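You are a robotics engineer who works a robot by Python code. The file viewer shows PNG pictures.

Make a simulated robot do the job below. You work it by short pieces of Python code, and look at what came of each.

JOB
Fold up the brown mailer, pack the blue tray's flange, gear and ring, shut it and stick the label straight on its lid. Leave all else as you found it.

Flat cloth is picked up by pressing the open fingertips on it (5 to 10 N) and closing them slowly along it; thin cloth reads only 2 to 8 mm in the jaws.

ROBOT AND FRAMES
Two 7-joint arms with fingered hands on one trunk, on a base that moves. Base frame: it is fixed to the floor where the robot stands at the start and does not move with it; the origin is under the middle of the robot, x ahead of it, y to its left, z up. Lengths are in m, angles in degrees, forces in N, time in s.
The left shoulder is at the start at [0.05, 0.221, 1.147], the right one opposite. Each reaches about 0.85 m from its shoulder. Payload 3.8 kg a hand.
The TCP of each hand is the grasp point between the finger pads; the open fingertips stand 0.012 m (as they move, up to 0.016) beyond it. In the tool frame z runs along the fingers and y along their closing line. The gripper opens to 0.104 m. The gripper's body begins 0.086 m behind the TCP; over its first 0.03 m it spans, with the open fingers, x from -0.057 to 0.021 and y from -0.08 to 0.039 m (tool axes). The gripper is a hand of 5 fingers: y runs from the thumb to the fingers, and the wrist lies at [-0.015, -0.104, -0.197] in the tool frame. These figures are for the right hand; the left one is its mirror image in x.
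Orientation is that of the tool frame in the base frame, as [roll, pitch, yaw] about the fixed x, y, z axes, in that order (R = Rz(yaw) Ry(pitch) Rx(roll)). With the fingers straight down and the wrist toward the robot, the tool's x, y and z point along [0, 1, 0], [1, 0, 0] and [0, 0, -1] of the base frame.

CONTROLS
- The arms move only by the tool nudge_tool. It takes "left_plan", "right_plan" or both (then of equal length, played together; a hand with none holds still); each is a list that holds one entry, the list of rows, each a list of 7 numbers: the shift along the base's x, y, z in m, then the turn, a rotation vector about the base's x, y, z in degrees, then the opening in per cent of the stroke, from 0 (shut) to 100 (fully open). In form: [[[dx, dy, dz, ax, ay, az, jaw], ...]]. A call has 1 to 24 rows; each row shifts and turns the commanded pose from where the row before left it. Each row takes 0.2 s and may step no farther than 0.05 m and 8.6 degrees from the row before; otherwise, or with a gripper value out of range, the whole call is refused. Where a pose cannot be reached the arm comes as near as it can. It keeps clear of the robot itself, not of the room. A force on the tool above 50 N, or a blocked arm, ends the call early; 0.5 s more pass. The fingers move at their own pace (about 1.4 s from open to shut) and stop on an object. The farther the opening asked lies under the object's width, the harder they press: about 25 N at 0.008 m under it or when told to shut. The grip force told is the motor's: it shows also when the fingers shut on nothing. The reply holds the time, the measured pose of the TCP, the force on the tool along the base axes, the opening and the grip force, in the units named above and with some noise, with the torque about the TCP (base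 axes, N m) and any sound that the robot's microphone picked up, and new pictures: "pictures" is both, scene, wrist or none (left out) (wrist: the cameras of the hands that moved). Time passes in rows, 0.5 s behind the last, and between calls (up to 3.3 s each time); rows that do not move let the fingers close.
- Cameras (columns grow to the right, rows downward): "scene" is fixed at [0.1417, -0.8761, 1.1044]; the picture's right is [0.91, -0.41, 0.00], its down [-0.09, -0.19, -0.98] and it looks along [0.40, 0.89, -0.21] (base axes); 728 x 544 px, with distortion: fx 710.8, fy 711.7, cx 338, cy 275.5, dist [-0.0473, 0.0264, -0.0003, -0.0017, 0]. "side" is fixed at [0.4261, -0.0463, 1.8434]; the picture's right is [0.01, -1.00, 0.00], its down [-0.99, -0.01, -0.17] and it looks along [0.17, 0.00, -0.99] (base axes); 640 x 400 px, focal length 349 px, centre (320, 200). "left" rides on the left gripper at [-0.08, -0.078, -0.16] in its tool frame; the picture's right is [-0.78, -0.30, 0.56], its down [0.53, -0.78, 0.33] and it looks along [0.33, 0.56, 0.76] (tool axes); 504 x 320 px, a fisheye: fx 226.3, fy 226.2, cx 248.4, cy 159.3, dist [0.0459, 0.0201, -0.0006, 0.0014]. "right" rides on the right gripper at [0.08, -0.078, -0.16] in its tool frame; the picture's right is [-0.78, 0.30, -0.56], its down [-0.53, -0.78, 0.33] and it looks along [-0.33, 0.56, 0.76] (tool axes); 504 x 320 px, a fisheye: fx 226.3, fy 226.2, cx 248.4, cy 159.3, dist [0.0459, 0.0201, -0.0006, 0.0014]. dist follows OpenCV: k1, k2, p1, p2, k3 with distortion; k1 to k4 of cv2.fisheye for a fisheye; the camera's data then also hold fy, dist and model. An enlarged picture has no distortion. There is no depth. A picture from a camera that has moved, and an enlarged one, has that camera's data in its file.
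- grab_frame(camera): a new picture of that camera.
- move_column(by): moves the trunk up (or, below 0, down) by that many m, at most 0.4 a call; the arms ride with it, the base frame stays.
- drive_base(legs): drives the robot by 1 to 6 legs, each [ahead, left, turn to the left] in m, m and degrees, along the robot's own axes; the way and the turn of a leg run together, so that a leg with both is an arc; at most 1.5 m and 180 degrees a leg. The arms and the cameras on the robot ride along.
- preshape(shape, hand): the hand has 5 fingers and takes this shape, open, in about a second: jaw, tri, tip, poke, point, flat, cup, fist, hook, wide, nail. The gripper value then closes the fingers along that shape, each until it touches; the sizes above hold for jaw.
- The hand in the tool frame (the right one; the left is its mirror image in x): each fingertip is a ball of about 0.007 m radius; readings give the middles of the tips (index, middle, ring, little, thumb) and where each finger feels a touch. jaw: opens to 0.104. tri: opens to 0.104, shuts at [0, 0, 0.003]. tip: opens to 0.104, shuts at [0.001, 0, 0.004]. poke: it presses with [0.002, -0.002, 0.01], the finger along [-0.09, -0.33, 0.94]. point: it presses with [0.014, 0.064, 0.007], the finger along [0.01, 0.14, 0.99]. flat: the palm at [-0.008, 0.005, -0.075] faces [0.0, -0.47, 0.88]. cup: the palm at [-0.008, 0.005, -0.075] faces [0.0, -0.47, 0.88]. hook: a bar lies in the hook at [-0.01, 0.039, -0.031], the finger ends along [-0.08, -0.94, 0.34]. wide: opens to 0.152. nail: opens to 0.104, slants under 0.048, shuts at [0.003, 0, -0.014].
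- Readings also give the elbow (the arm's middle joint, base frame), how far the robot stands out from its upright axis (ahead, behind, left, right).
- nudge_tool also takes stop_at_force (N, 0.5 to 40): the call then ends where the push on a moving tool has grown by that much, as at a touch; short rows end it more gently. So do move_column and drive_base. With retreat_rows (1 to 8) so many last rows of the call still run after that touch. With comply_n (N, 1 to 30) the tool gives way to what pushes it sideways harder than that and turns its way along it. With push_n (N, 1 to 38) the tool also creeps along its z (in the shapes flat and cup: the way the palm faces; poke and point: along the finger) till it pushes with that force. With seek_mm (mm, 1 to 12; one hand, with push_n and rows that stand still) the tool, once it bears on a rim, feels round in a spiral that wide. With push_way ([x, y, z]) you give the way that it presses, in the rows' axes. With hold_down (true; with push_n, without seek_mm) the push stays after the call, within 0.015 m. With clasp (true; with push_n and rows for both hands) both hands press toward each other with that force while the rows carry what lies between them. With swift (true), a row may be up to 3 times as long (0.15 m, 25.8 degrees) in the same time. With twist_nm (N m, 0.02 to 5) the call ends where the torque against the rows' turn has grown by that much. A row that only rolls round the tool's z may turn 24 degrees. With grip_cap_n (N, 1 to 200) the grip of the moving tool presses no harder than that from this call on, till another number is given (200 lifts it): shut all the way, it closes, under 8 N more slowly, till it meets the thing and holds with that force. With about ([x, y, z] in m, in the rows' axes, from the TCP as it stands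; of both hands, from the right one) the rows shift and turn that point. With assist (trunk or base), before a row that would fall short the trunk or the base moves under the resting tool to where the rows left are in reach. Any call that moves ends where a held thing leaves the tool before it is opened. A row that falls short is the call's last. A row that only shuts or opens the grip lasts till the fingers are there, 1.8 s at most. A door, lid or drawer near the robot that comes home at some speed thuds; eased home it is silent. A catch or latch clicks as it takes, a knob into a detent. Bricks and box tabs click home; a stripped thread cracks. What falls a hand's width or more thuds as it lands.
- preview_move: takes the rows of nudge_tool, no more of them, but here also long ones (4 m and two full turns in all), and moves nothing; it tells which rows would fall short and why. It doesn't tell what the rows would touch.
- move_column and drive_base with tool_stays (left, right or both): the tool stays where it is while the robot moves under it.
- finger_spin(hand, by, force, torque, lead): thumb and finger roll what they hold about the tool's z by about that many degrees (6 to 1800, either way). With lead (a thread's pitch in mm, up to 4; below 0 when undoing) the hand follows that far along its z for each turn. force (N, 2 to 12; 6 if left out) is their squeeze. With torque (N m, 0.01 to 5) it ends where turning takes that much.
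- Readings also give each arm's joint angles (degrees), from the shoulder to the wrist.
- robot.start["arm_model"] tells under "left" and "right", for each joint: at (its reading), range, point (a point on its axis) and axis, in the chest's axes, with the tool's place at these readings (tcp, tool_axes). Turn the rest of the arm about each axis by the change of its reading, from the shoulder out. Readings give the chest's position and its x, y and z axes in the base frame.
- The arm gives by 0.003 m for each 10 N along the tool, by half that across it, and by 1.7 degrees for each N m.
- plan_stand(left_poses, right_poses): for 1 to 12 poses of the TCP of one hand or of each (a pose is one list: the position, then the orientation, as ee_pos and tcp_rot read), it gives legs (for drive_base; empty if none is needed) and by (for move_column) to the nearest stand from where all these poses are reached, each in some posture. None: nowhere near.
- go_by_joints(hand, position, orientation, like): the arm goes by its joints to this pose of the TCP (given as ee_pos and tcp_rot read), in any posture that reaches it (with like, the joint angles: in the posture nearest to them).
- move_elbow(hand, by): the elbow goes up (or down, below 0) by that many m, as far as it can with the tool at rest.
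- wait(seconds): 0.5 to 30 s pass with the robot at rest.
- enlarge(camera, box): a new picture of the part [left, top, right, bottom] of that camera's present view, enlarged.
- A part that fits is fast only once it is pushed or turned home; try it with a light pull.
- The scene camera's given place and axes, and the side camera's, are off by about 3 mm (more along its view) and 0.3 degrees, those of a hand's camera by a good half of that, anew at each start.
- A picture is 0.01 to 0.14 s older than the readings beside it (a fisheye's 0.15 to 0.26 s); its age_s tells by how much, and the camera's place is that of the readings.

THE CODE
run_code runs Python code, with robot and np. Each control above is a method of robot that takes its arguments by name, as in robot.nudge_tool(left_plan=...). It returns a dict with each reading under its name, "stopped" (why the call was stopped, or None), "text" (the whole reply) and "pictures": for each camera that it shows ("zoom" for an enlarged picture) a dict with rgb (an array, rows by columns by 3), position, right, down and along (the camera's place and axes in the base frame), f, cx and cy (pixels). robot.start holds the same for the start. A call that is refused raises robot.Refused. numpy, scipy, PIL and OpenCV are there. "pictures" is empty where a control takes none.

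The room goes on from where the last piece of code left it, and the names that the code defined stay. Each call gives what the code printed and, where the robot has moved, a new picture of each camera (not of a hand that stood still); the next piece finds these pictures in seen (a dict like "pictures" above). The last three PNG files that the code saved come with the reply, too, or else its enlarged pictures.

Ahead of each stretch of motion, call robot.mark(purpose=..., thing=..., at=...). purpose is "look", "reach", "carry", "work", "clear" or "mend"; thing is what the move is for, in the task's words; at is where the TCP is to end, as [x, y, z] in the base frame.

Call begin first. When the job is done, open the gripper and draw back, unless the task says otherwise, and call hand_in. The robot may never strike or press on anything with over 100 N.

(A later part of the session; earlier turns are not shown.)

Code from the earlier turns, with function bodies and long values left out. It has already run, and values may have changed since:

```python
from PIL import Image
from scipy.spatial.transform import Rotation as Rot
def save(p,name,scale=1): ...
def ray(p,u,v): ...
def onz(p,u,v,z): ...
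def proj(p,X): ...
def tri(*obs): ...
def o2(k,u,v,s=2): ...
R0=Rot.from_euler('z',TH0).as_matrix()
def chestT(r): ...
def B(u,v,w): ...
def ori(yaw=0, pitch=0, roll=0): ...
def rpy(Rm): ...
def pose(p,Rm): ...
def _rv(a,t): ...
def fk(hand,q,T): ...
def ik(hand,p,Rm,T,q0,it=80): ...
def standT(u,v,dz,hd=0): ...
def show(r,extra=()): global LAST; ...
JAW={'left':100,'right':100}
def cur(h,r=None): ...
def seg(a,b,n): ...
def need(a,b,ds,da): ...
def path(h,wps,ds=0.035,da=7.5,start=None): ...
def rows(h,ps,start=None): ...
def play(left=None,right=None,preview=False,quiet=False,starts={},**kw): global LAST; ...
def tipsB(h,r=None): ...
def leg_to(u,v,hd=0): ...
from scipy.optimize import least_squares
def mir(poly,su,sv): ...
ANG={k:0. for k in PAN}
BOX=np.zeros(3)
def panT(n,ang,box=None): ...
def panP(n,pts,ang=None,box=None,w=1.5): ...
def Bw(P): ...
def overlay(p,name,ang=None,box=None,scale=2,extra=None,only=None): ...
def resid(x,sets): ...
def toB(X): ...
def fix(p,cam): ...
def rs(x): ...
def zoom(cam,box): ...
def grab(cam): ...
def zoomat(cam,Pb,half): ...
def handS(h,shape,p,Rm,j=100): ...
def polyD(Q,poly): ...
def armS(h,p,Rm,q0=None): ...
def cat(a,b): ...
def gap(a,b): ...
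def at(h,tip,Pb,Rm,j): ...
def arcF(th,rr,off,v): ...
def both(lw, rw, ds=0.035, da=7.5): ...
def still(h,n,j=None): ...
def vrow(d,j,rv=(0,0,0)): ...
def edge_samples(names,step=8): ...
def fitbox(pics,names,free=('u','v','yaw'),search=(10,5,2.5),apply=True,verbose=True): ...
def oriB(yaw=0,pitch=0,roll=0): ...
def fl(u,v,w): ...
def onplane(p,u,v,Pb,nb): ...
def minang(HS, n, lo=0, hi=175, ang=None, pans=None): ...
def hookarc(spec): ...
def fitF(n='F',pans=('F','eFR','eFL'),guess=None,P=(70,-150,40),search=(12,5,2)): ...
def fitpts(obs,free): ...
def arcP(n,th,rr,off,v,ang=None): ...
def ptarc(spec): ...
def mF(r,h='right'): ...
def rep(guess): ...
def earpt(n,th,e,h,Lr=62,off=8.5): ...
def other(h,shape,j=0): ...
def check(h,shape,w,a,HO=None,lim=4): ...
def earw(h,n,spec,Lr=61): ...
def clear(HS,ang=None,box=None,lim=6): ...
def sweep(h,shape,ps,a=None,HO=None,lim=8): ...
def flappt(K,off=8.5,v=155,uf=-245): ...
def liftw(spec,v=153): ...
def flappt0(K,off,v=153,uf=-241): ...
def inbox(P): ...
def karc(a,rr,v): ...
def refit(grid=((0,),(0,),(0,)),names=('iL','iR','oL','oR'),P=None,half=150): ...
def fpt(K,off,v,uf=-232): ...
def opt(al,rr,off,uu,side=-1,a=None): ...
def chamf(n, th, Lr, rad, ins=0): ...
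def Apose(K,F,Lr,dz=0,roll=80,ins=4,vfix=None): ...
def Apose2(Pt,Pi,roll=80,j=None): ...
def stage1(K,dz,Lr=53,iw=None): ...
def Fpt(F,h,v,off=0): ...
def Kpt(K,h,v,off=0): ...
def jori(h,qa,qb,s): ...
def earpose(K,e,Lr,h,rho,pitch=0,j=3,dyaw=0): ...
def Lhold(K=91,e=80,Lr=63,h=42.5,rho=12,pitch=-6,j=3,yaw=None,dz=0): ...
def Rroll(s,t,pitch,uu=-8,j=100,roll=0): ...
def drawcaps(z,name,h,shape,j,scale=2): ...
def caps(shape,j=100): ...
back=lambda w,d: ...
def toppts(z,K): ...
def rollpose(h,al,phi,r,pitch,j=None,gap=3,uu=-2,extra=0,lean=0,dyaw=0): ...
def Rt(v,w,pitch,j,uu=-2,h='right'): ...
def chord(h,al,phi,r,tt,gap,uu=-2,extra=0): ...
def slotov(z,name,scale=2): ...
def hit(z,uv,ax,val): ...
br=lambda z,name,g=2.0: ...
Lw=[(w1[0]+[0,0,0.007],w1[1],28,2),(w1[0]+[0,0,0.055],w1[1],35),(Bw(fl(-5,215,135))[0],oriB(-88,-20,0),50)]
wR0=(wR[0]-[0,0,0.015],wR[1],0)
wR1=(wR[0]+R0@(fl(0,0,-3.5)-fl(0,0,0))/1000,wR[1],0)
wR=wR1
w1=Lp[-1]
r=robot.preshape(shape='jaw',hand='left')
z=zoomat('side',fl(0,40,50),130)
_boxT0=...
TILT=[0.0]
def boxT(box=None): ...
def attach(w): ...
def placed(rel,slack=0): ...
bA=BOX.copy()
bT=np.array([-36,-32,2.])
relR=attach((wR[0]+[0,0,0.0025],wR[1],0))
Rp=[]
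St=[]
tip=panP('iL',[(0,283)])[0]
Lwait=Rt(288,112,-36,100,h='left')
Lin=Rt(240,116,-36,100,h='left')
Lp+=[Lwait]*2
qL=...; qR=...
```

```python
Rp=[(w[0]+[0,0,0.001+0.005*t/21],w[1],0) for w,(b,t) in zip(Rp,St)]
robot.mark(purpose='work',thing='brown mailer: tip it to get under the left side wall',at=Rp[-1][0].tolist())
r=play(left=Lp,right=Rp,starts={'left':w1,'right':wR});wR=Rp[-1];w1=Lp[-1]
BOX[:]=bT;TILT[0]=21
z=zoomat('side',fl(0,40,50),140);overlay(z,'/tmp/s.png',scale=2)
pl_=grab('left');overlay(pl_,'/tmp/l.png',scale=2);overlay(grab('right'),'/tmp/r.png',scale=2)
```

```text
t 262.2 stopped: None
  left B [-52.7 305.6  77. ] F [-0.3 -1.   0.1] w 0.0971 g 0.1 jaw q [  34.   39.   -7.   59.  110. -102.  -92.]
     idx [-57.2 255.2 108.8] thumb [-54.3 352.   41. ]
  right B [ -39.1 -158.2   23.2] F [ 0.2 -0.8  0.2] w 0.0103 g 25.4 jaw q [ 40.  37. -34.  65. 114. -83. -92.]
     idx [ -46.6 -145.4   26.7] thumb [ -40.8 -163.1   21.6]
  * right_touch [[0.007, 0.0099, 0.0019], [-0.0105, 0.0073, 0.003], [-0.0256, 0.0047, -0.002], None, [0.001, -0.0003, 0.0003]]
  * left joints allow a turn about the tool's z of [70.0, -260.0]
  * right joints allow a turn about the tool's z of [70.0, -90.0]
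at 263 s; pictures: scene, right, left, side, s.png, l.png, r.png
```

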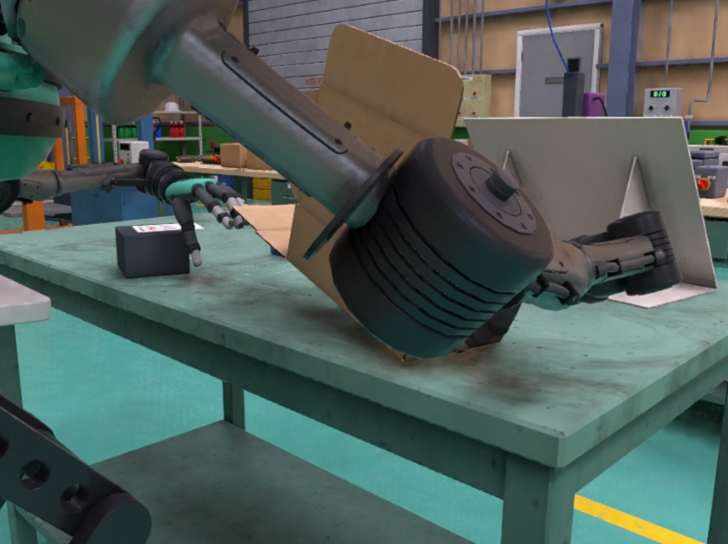

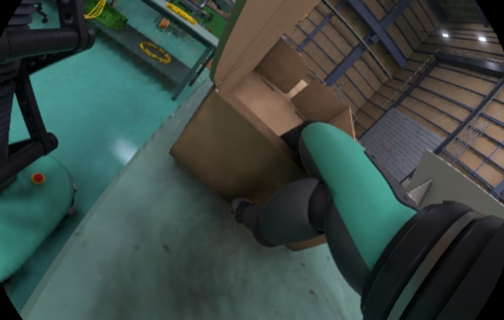

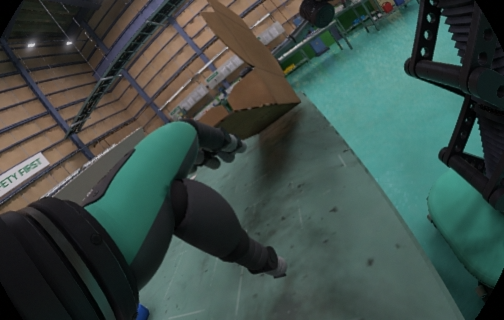

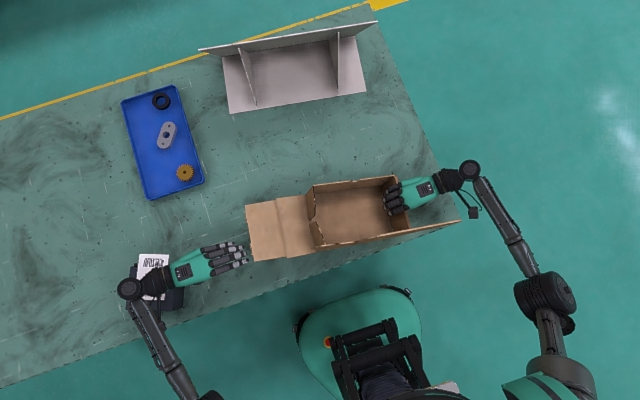

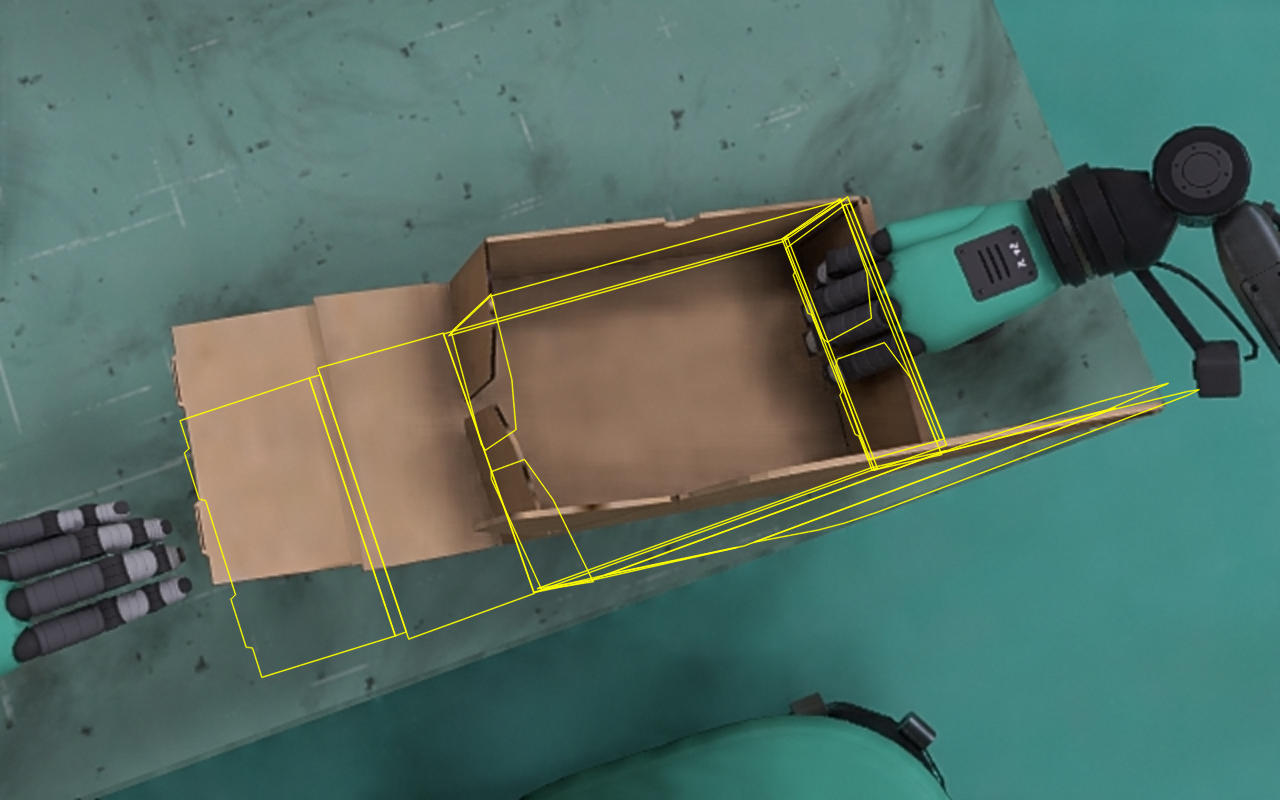

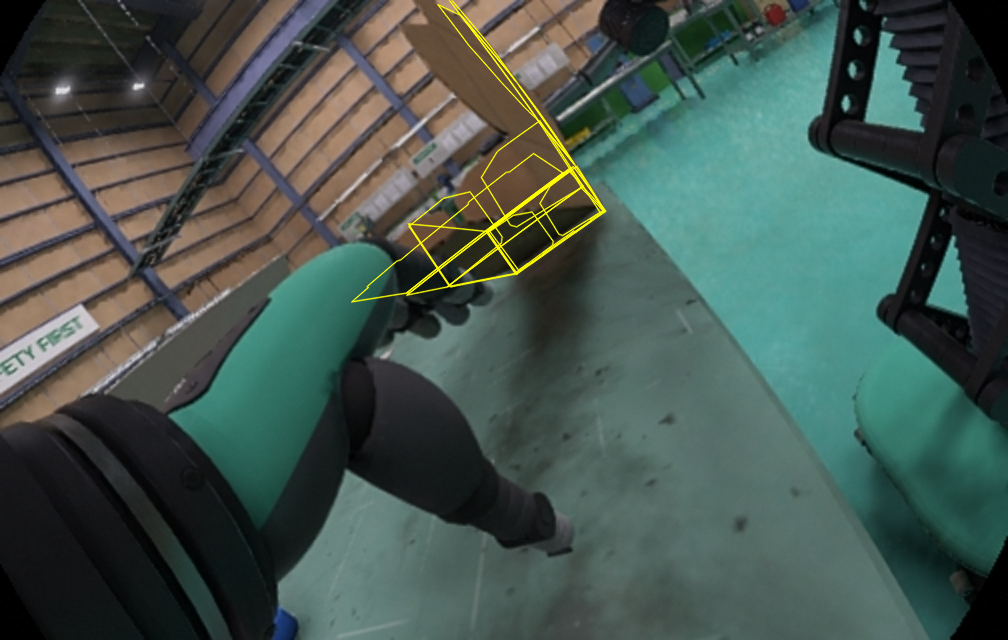

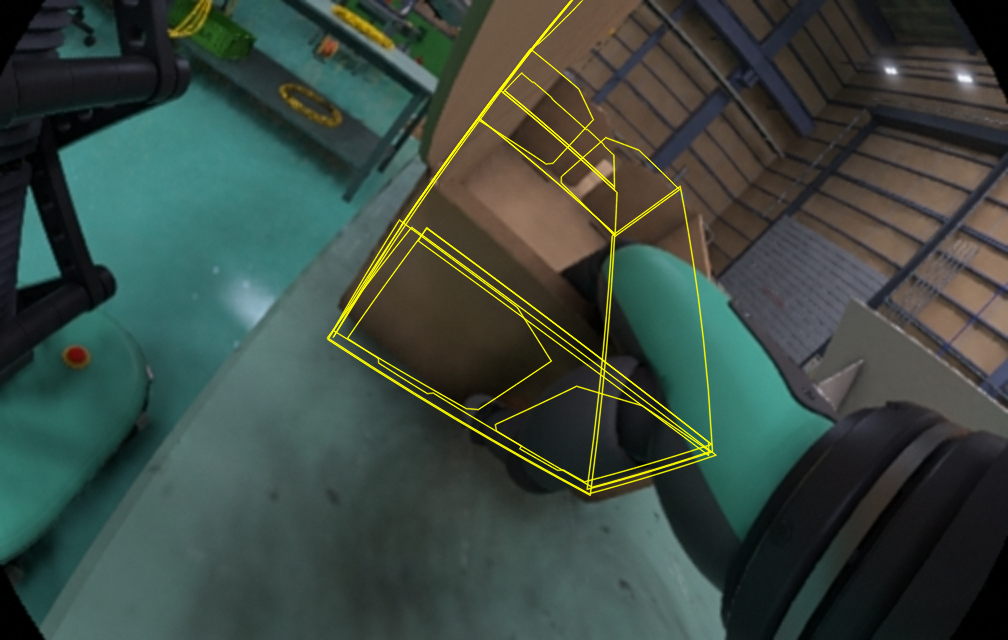

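```python
zs=zoomat('scene',panP('iL',[(-60,270)])[0],60);Image.fromarray(zs['rgb']).save('/tmp/a.png')
obs=[(z,'iL',(70.8,280),(172,327),2),(z,'iL',(-70.8,280),(213,584),2),(z,'oL',(78,198.7),(313,297),2),(z,'oL',(-78,198.7),(365,571),2),(z,'F',(153.4,118.2),(486,239),2),(z,'F',(153.4,-118.2),(856,198),2),(grab('scene'),'iL',(-70.8,280),(234,208),1)]
def res(x):
    BOX[:]=x[:3];TILT[0]=x[3];o=[]
    for p,n,pt,uv,sc in obs: o+=list(proj(p,Bw(panP(n,[pt])+[0,0,x[4]]))[0]-((np.array(uv)+.5)/sc-.5))
    return np.r_[o,(x[4]-3)*0.3]
sol=least_squares(res,[-25,-32,-6,18,3]);print(sol.x.round(1),res(sol.x).round(1))
print(panP('iL',[(70.8,280),(-70.8,280),(0,283)]).round(1)+[0,0,sol.x[4]],tipsB('left').round(1))
overlay(z,'/tmp/s.png',scale=2);overlay(pl_,'/tmp/l.png',scale=2)
```

```text
[-18.3 -31.8  -5.9  19.6  -0.2] [-0.9 -0.   0.6  0.7 -0.3 -0.8 -0.7 -0.6  0.4  1.6  0.9 -0.7  0.5 -0.  -1. ]
[[ 78.3    215.7    136.4674]
 [-62.5    230.2    136.4674]
 [  8.2    225.7    137.4674]] [[-57.2 255.2 108.8]
 [-40.2 256.3 108.3]
 [-23.9 259.3 111.2]
 [ -8.1 273.1 126. ]
 [-54.3 352.   41. ]]
at 266 s; pictures: a.png, s.png, l.png
```

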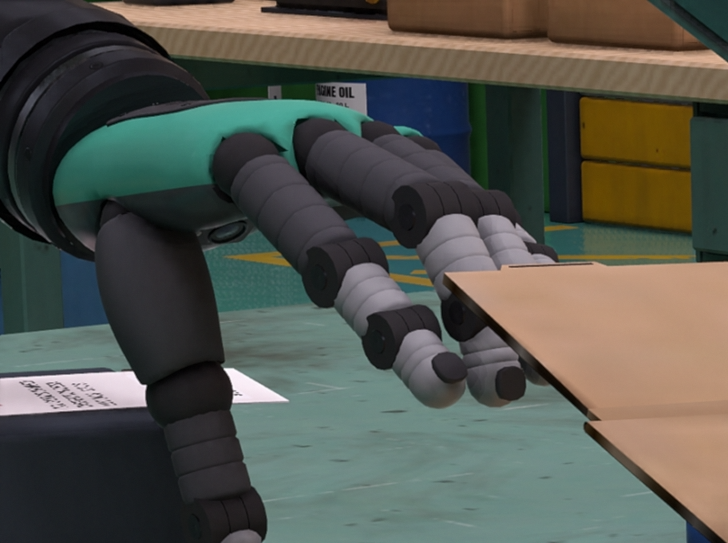

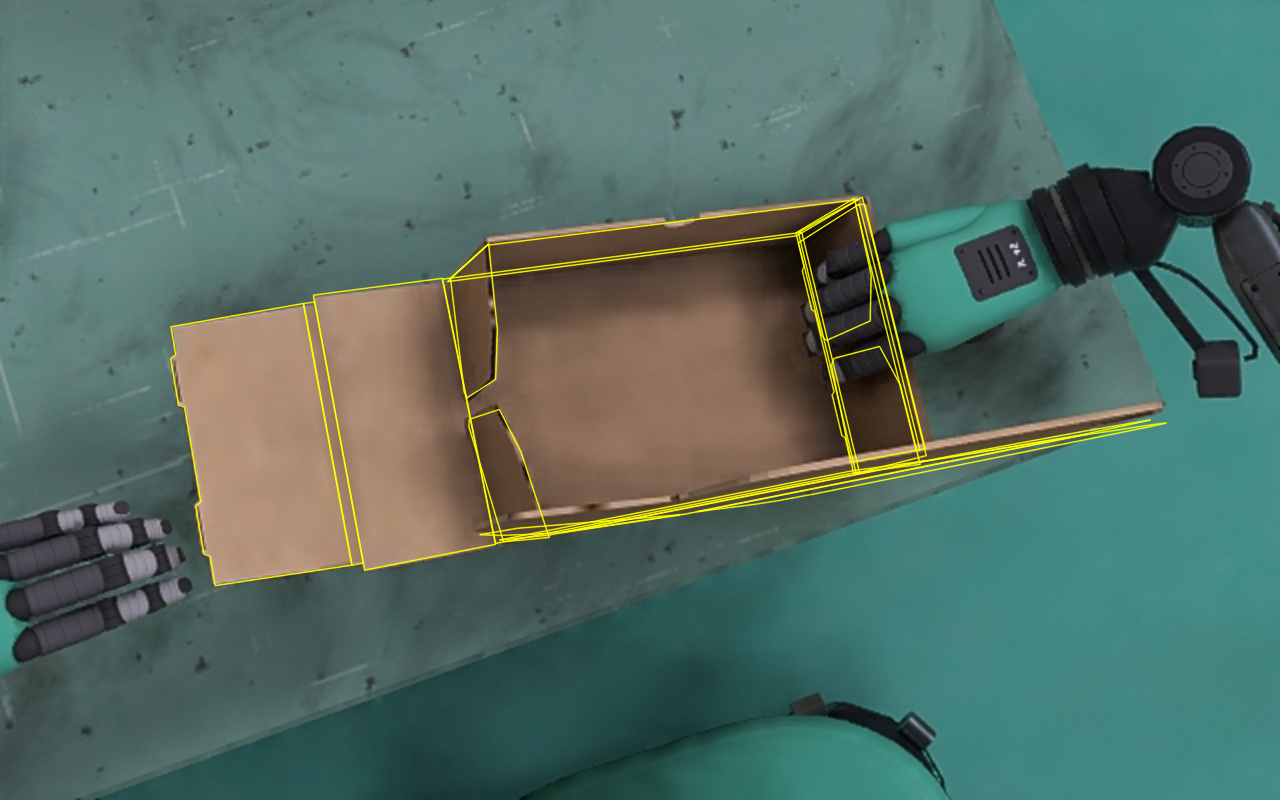

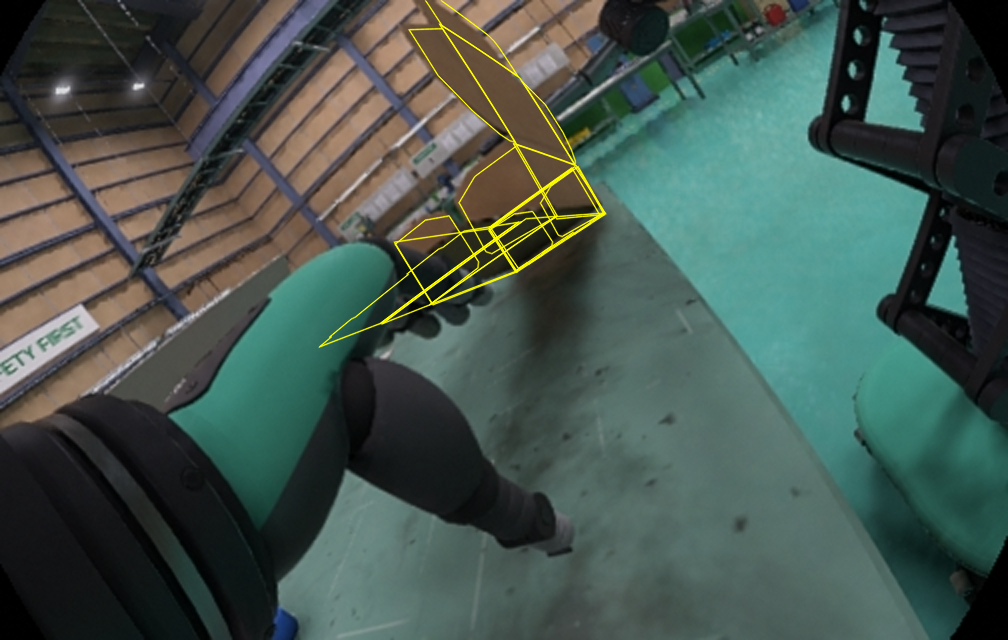

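```python
bN=np.array([-18.3,-31.8,-5.9])
def Lside(t,al,r,pitch,j,extra=0,phi=0):
    BOX[:]=bN;TILT[0]=t;a={**ANG,'oL':al,'sL':phi/2,'iL':phi/2};P=opt(al,83.7+r,8.8-extra,-2,1,a);TILT[0]=0
    return at('left',(-3,7+0.52*j,3.5),P,oriB(-90,pitch),j),a
def Rdown(t,sl,dz=0):
    BOX[:]=bT;TILT[0]=t;w=placed(relR,sl);TILT[0]=0;BOX[:]=bN;return (w[0]+[0,0,dz/1000],w[1],0)
seq=[(19.6,0,92,-40,100,-28),(19.6,0,70,-42,100,-22),(19.6,0,52,-44,100,-16),(16,8,52,-44,100,-12),(12,19,52,-44,100,-8),(8,30,52,-44,100,-4),(4.5,40,52,-45,100,-1),(2,49,52,-45,100,0),(0,58,52,-46,97,0),(0,68,52,-47,94,0),(0,77,52,-48,90,0),(0,85,52,-49,87,0),(0,90,52,-50,85,1)]
Rs=[wR]*3+[Rdown(16.5,4,5),Rdown(12,2,4),Rdown(8,0,3),Rdown(4,-1,1),Rdown(1,-2,-1),Rdown(0,-3,-2.5)];Rs+=[Rs[-1]]*4
Ls=[];q=None
for s in seq:
    w,a=Lside(*s);Ls.append(w);TILT[0]=s[0];A,q,e=armS('left',*w[:2],q);print(s[:2],toB(w[0])[0].round(),clear(cat(handS('left','jaw',*w),A),a,lim=25),round(e*1000),q.round().astype(int).tolist());TILT[0]=0
for h,ps,st in (('left',Ls,w1),('right',Rs,wR)):
    rw=np.array(rows(h,ps,st));print(np.linalg.norm(rw[:,:3],axis=1).max().round(3),np.linalg.norm(rw[:,3:6],axis=1).max().round(1))
```

```text
(19.6, 0) [ 11. 299.  72.] {} 24 [72, 26, -19, 2, 93, -113, -118]
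(19.6, 0) [  8. 275.  69.] {'iL:fin': 15.4, 'table:th': 20.8, 'disp:wrist': 17.7, 'label:wrist': 16.3} 19 [71, 24, -15, 2, 92, -113, -118]
(19.6, 0) [  6. 255.  67.] {'iL:fin': 4.5, 'table:th': 17.3, 'disp:wrist': 8.2, 'label:wrist': 3.9, 'label:flange': 23.2} 15 [70, 22, -12, 2, 91, -112, -118]
(16, 8) [  6. 256.  67.] {'iL:fin': 3.0, 'table:th': 16.8, 'disp:wrist': 7.5, 'label:wrist': 3.5, 'label:flange': 22.4} 15 [70, 22, -11, 2, 89, -112, -118]
(12, 19) [  6. 253.  69.] {'iL:fin': 2.6, 'table:th': 19.5, 'disp:wrist': 9.7, 'label:wrist': 4.8} 13 [70, 22, -9, 2, 88, -112, -117]
(8, 30) [  5. 246.  71.] {'iL:fin': 1.8, 'table:th': 20.7, 'disp:wrist': 11.0, 'label:wrist': 4.0} 10 [70, 21, -8, 2, 87, -112, -117]
(4.5, 40) [  4. 236.  70.] {'iL:fin': 1.3, 'table:th': 19.1, 'disp:wrist': 8.2, 'label:wrist': -1.9} 9 [69, 20, -7, 2, 87, -111, -117]
(2, 49) [  3. 225.  71.] {'iL:fin': 0.4, 'table:th': 20.2, 'disp:wrist': 12.2, 'label:wrist': -3.4} 3 [66, 20, -6, 8, 88, -111, -114]
(0, 58) [  2. 211.  73.] {'iL:fin': 0.4, 'table:th': 23.0, 'disp:wrist': 15.1, 'label:wrist': -1.5} 0 [66, 19, -5, 8, 89, -110, -113]
(0, 68) [ -1. 189.  86.] {'iL:fin': 0.2, 'label:wrist': 15.8} 4 [70, 16, -6, 2, 88, -110, -115]
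(0, 77) [ -3. 167.  94.] {'iL:fin': 0.1} 9 [70, 14, -5, 2, 89, -110, -114]
(0, 85) [ -5. 147.  99.] {'iL:fin': 0.0} 12 [70, 12, -5, 2, 90, -110, -113]
(0, 90) [ -6. 133. 100.] {'iL:fin': -1.1} 13 [70, 11, -5, 2, 90, -109, -113]
0.064 8.9
0.002 6.5
at 266 s; pictures: none, as the robot has not moved
```

```python
def Lside(t,al,r,pitch,j,extra=0,phi=0,dy=14,uu=-8):
    BOX[:]=bN;TILT[0]=t;a={**ANG,'oL':al,'sL':phi/2,'iL':phi/2};P=opt(al,83.7+r,8.8-extra,uu,1,a);TILT[0]=0
    return at('left',(-3,7+0.52*j,3.5),P,oriB(-90+dy,pitch),j),a
seq=[(19.6,0,92,-38,100,-26),(19.6,0,72,-40,100,-22),(19.6,0,57,-41,100,-19),(17,10,56,-41,100,-16),(13,23,55,-41,100,-11),(9,35,54,-42,100,-6),(5,46,53,-43,100,-2),(2,55,52,-44,100,0),(0,63,52,-45,97,0,0,13),(0,71,52,-46,94,0,0,12),(0,79,52,-47,90,0,0,11),(0,86,52,-48,87,0,0,10),(0,90,52,-49,85,1,0,9)]
Ls=[];q=None
for s in seq:
    w,a=Lside(*s);Ls.append(w);TILT[0]=s[0];A,q,e=armS('left',*w[:2],q);print(s[:2],toB(w[0])[0].round(),clear(cat(handS('left','jaw',*w),A),a,lim=25),round(e*1000),q.round().astype(int).tolist());TILT[0]=0
for h,ps,st in (('left',Ls,w1),('right',Rs,wR)):
    rw=np.array(rows(h,ps,st));print(np.linalg.norm(rw[:,:3],axis=1).max().round(3),np.linalg.norm(rw[:,3:6],axis=1).max().round(1))
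```

```text
(19.6, 0) [ -7. 299.  76.] {'disp:wrist': 22.3, 'label:wrist': 22.3} 0 [43, 35, -10, 47, 108, -98, -94]
(19.6, 0) [ -9. 278.  71.] {'iL:fin': 17.1, 'table:th': 24.6, 'disp:wrist': 10.3, 'label:wrist': 10.3} 0 [40, 33, -9, 51, 109, -96, -93]
(19.6, 0) [-10. 262.  68.] {'iL:fin': 8.5, 'table:th': 20.8, 'disp:wrist': 3.5, 'label:wrist': 3.5} 0 [38, 32, -8, 53, 109, -94, -93]
(17, 10) [-11. 260.  78.] {'iL:fin': 9.1, 'disp:wrist': 13.3, 'label:wrist': 13.3} 0 [37, 33, -8, 56, 110, -94, -91]
(13, 23) [-11. 252.  86.] {'iL:fin': 7.6, 'disp:wrist': 21.0, 'label:wrist': 21.0} 0 [36, 33, -8, 59, 110, -93, -89]
(9, 35) [-12. 241.  88.] {'iL:fin': 4.9, 'disp:wrist': 19.3, 'label:wrist': 19.9} 0 [35, 32, -7, 61, 110, -92, -88]
(5, 46) [-14. 227.  85.] {'iL:fin': 0.8, 'disp:wrist': 12.2, 'label:wrist': 15.9} 0 [34, 31, -7, 62, 110, -91, -88]
(2, 55) [-15. 215.  81.] {'iL:fin': -1.3, 'disp:wrist': 5.7, 'label:wrist': 14.3} 0 [33, 30, -7, 63, 111, -89, -88]
(0, 63) [-15. 201.  80.] {'iL:fin': -1.2, 'disp:wrist': 5.5, 'label:wrist': 17.9} 0 [33, 28, -8, 63, 111, -89, -88]
(0, 71) [-16. 183.  89.] {'iL:fin': -1.1, 'disp:wrist': 18.2} 0 [33, 27, -8, 65, 111, -89, -87]
(0, 79) [-17. 163.  96.] {'iL:fin': -1.0} 0 [33, 26, -9, 67, 111, -88, -86]
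(0, 86) [-18. 145. 100.] {'iL:fin': -0.9} 0 [33, 24, -10, 67, 111, -87, -85]
(0, 90) [-18. 134. 101.] {'iL:fin': -1.7} 0 [34, 23, -11, 67, 111, -87, -85]
0.046 6.4
0.002 6.5
at 266 s; pictures: none, as the robot has not moved
```

```python
robot.mark(purpose='work',thing='brown mailer: left side wall',at=Ls[-1][0].tolist())
r=play(left=Ls+[Ls[-1]]*2,right=Rs+[Rs[-1]]*2,starts={'left':w1,'right':wR});wR=Rs[-1];w1=Ls[-1];print(mF(r,'left'),mF(r))
BOX[:]=bN;TILT[0]=0;ANG.update(oL=88,sL=2,iL=2,eFL=90,eKL=90,F=89,K=87)
z=zoomat('side',fl(0,20,50),120);overlay(z,'/tmp/s.png',scale=2,extra=tipsB('left'))
pl_=grab('left');overlay(pl_,'/tmp/l.png',scale=2);overlay(zoomat('right',fl(0,120,70),60),'/tmp/r.png',scale=2,only=['floor','oL','sL','iL','eFL','eKL'])
```

```text
t 269.1 stopped: None
  left B [-18.  136.2 101.6] F [ 1.   1.4 -0.9] w 0.0866 g 0.1 jaw q [ 34.  23. -10.  67. 111. -88. -85.]
     idx [-21.5  98.  143.1] thumb [-19.2 168.3  60.2]
  right B [ -38.6 -150.7   18.4] F [-0.4 -1.2  5.5] w 0.0102 g 25.0 jaw q [ 49.  40. -48.  81.  91. -78. -69.]
     idx [ -45.8 -141.2   17.3] thumb [ -38.2 -159.8   16.3]
  * left_mean force [0.36, 1.45, -0.13]
  * left_touch [[-0.01, 0.0586, 0.0077], None, None, None, None]
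  * right_mean force [-0.61, -1.6, 6.6]
  * right_touch [[0.007, 0.0056, 0.0017], [-0.0109, 0.0048, 0.0044], [-0.0272, 0.0034, 0.0008], None, [0.0, -0.004, 0.0013]]
  * left joints allow a turn about the tool's z of [90.0, -240.0]
  * right joints allow a turn about the tool's z of [180.0, -110.0]
[ 0.79  1.27 -0.13] [-1.08 -1.33  6.6 ]
at 269 s; pictures: scene, right, left, side, s.png, l.png, r.png
```

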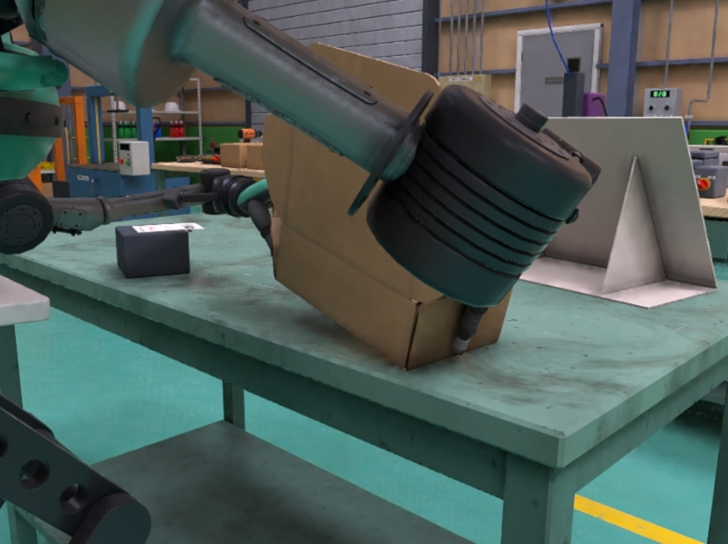

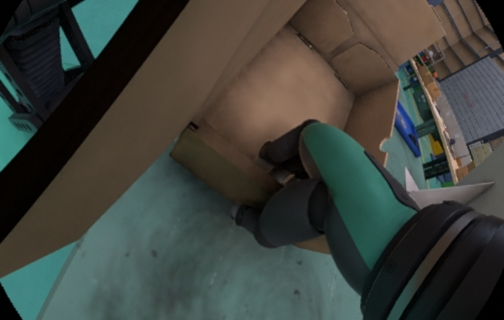

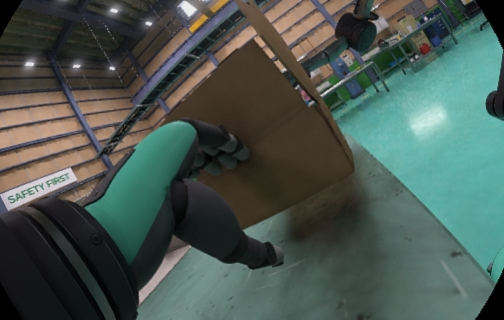

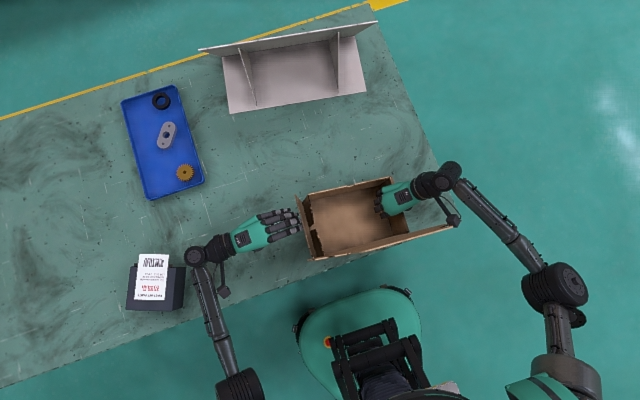

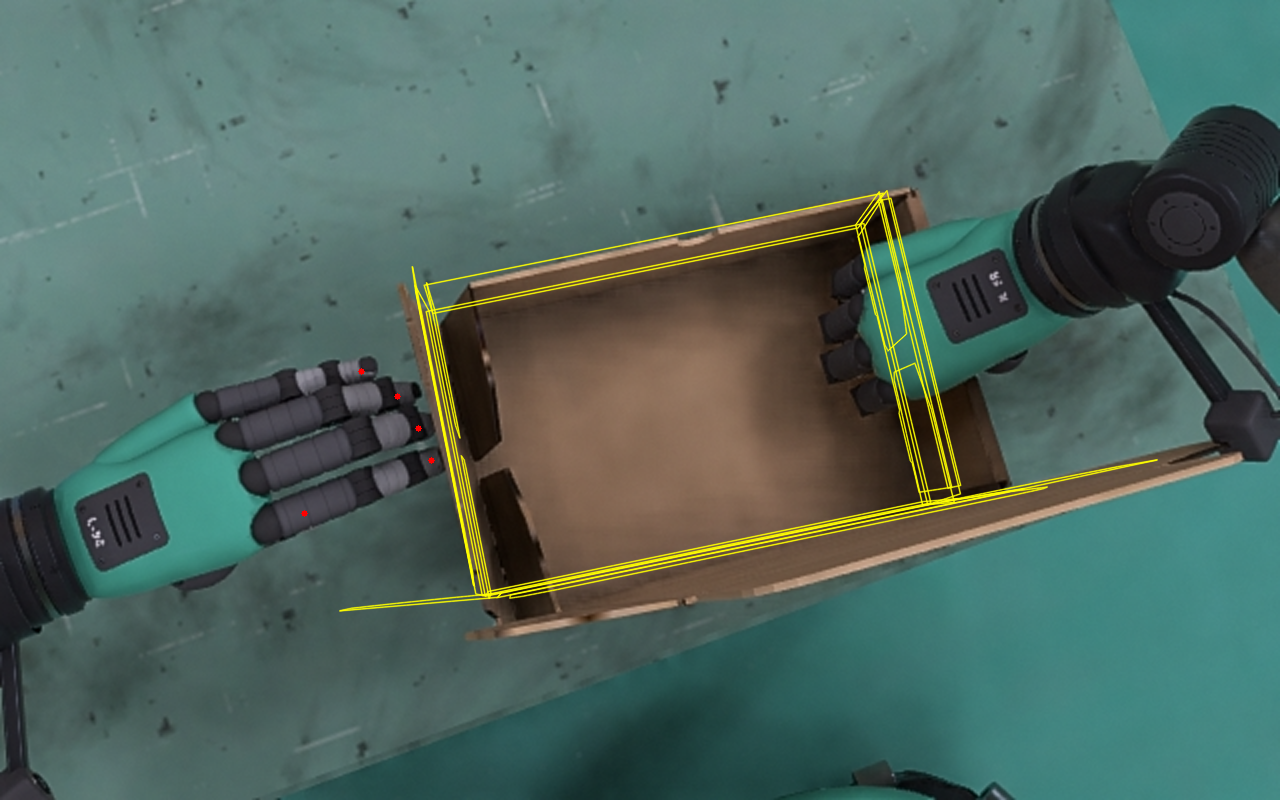

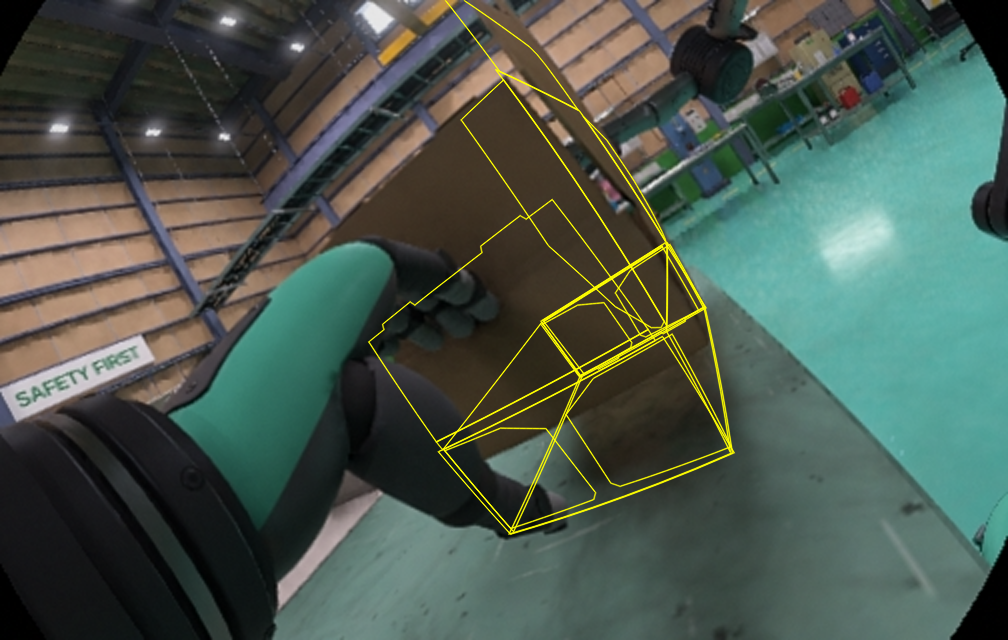

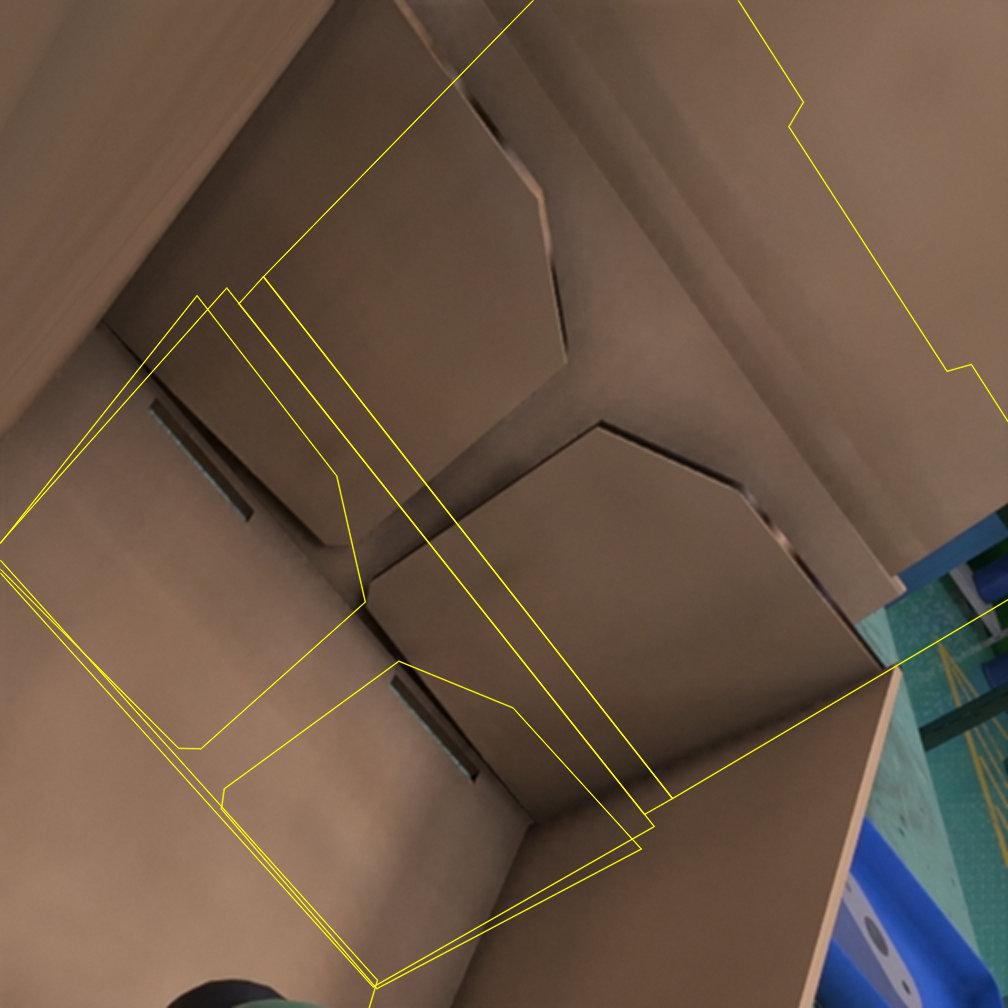

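```python
ps_=grab('scene')
obs=[(z,'F',(153.4,118.2),(469,289),2),(z,'F',(153.4,-118.2),(905,191),2),(ps_,'floor',(-78,-122,0),(406,369),1),(ps_,'floor',(-78,121,0),(275,278),1),(ps_,'floor',(78,-122,0),(497,342),1),(z,'iL',(70.8,280),(402,287),2),(z,'fL',(-273,178),(469,636),2)]
def res(x):
    BOX[:]=x[:3];TILT[0]=x[3];ANG['oL']=x[4];ANG['K']=x[5];o=[]
    for p,n,pt,uv,sc in obs: o+=list(proj(p,Bw(panP(n,[pt])))[0]-((np.array(uv)+.5)/sc-.5))
    return np.array(o)
sol=least_squares(res,[-25,-32,-4,13,75,86]);print(sol.x.round(1),res(sol.x).round(1))
print(inbox(tipsB('left')).round(1),inbox(tipsB('right')).round(1))
print(clear(handS('right','jaw',*cur('right'),10),lim=6))
overlay(z,'/tmp/s.png',scale=2)
zs=zoomat('scene',fl(0,-120,100),150);Image.fromarray(zs['rgb']).save('/tmp/a.png')
```

```text
[-29.  -29.5  -2.5  13.2  73.1  86.4] [-3.8 -0.9  0.3  0.2 -2.   2.6 -1.2  4.6 -0.6  0.5 -0.5 -1.7  3.3 -0.8]
[[  1.9 153.8  82. ]
 [ 18.3 154.8  76.5]
 [ 34.7 160.8  77.8]
 [ 48.8 175.6  84.9]
 [  1.2 203.2 -14.7]] [[ -11.9 -108.7   14.4]
 [   6.3 -107.8   11.5]
 [  23.  -106.8   15.4]
 [  36.7  -99.6   25.9]
 [  -3.5 -126.6   17.6]]
{'floor:fin': 0.5, 'eFR:fin': 3.7, 'eFR:th': 5.2, 'eKR:fin': 2.3, 'eKR:th': 2.3, 'oR:fin': 5.5, 'oR:th': -1.6, 'sR:th': -0.4, 'iR:fin': -1.0, 'iR:th': 4.7, 'fR:cam': -15.6, 'fR:camarm': 5.2}
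at 269 s; pictures: s.png, a.png
```

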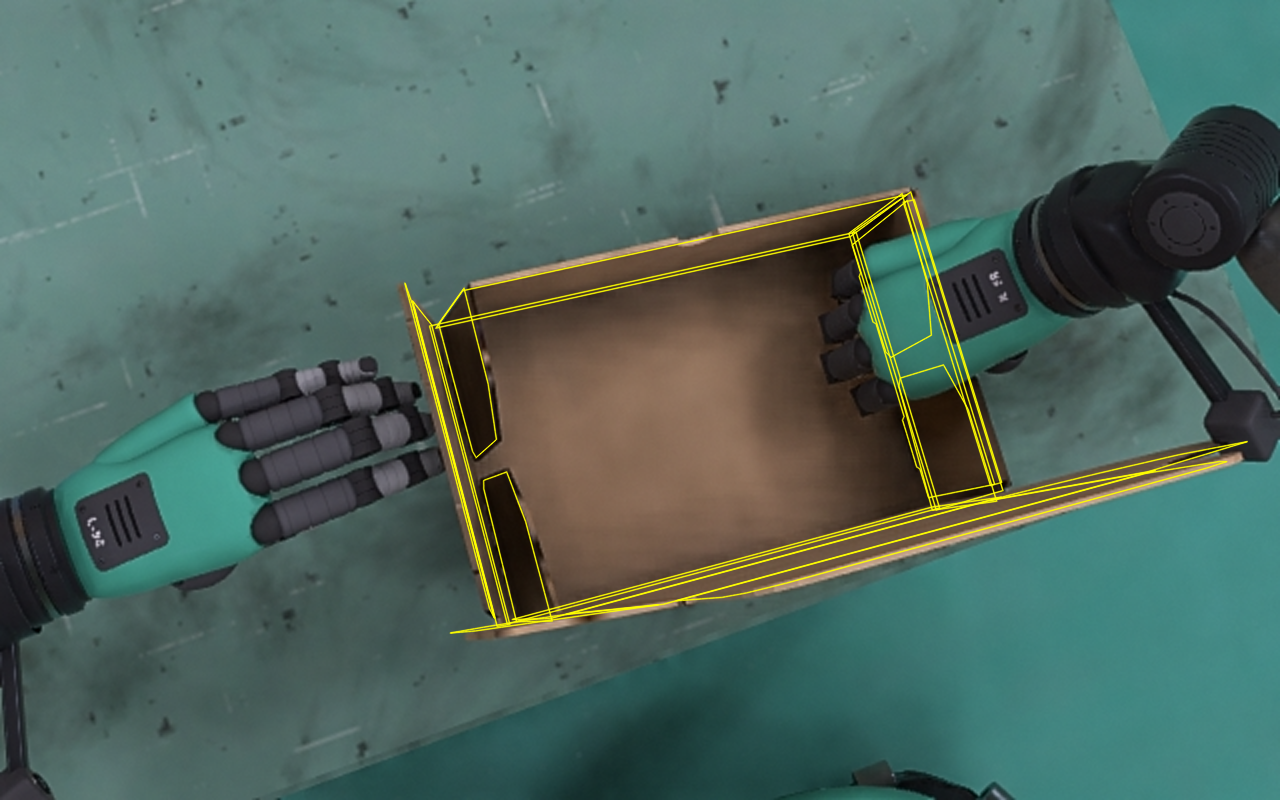

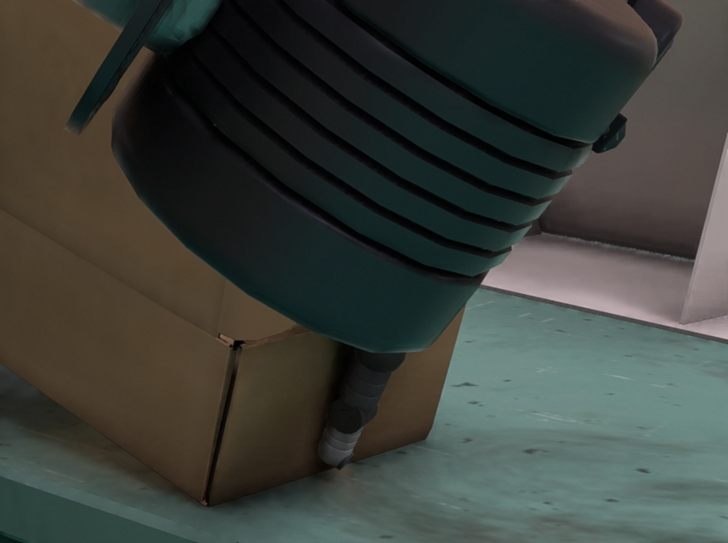

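```python
BOX[:]=[-29,-29.5,-2.5];TILT[0]=0;ANG.update(oL=88,K=87)
Rh=oriB(90+12,0)
up_=at('right',(-3,7+0.52*60,3.5),fl(0,-121.5+55,27),Rh,60);dn_=at('right',(-3,7+0.52*60,3.5),fl(0,-121.5+55,6),Rh,60)
print(check('right','jaw',dn_,ANG,lim=12))
Rp=seg(wR,up_,4)+seg(up_,dn_,4)+[dn_]*3
Ld=rollpose('left',87,0,52,-49,85,uu=-8,dyaw=6)[0]
Lp=[w1]*4+seg(w1,Ld,4)+[Ld]*3
print(toB(w1[0]),toB(Ld[0]))
robot.mark(purpose='mend',thing='brown mailer: hold its floor down',at=dn_[0].tolist())
r=play(left=Lp,right=Rp,starts={'left':w1,'right':wR});wR=dn_;w1=Ld;print(mF(r,'left'),mF(r))
z=zoomat('side',fl(0,20,50),120);overlay(z,'/tmp/s.png',scale=2,extra=tipsB('left'))
pl_=grab('left');overlay(pl_,'/tmp/l.png',scale=2);overlay(zoomat('right',fl(0,120,70),60),'/tmp/r.png',scale=2,only=['floor','oL','sL','iL','eFL','eKL'])
print(inbox(tipsB('left')).round(1),inbox(tipsB('right')).round(1))
```

```text
({'floor:fin': -4.8, 'eFR:th': 8.0, 'oR:palm': 9.7, 'oR:th': 2.2, 'sR:palm': 5.3, 'sR:th': 3.3, 'iR:palm': 5.8, 'iR:th': 8.4, 'fR:cam': 11.5, 'table:fin': -1.8, 'table:th': -0.2}, None, 0, [52, 34, -50, 73, 90, -81, -76])
[[-17.9215 133.6539 100.8551]] [[-36.2058 144.0891 100.2085]]
t 272.5 stopped: None
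  left B [-36.4 144.1 100.2] F [0.3 0.4 1.2] w 0.0879 g 0.0 jaw q [ 29.  25.  -8.  72. 112. -87. -84.]
     idx [-39.3 106.6 137. ] thumb [-37.8 176.2  58.8]
  right B [ -29.9 -133.4   16.7] F [ 0.8 -1.8 14.6] w 0.0619 g 0.1 jaw q [ 52.  35. -49.  74.  91. -81. -76.]
     idx [-41.7 -98.   13.9] thumb [ -24.  -172.    12.6]
  * left_mean force [-0.67, 0.77, 0.27]
  * left_touch [[-0.0084, 0.0573, 0.0098], None, None, None, None]
  * right_mean force [0.09, 0.14, 13.22]
  * right_touch [[0.0102, 0.0393, 0.0123], [-0.0077, 0.0371, 0.0118], None, None, None]
  * left joints allow a turn about the tool's z of [100.0, -240.0]
  * right joints allow a turn about the tool's z of [190.0, -100.0]
[-0.4   0.94  0.27] [ 0.13  0.11 13.22]
[[-16.2 135.5 137. ]
 [ -0.3 137.2 136.6]
 [ 16.1 142.9 139.3]
 [ 30.  155.9 149.7]
 [-17.7 205.1  58.8]] [[  -9.7  -69.    13.9]
 [   6.8  -64.2   14.3]
 [  23.9  -60.7   16. ]
 [  36.8  -55.1   29.8]
 [  11.2 -142.2   12.6]]
at 272 s; pictures: scene, right, left, side, s.png, l.png, r.png
```

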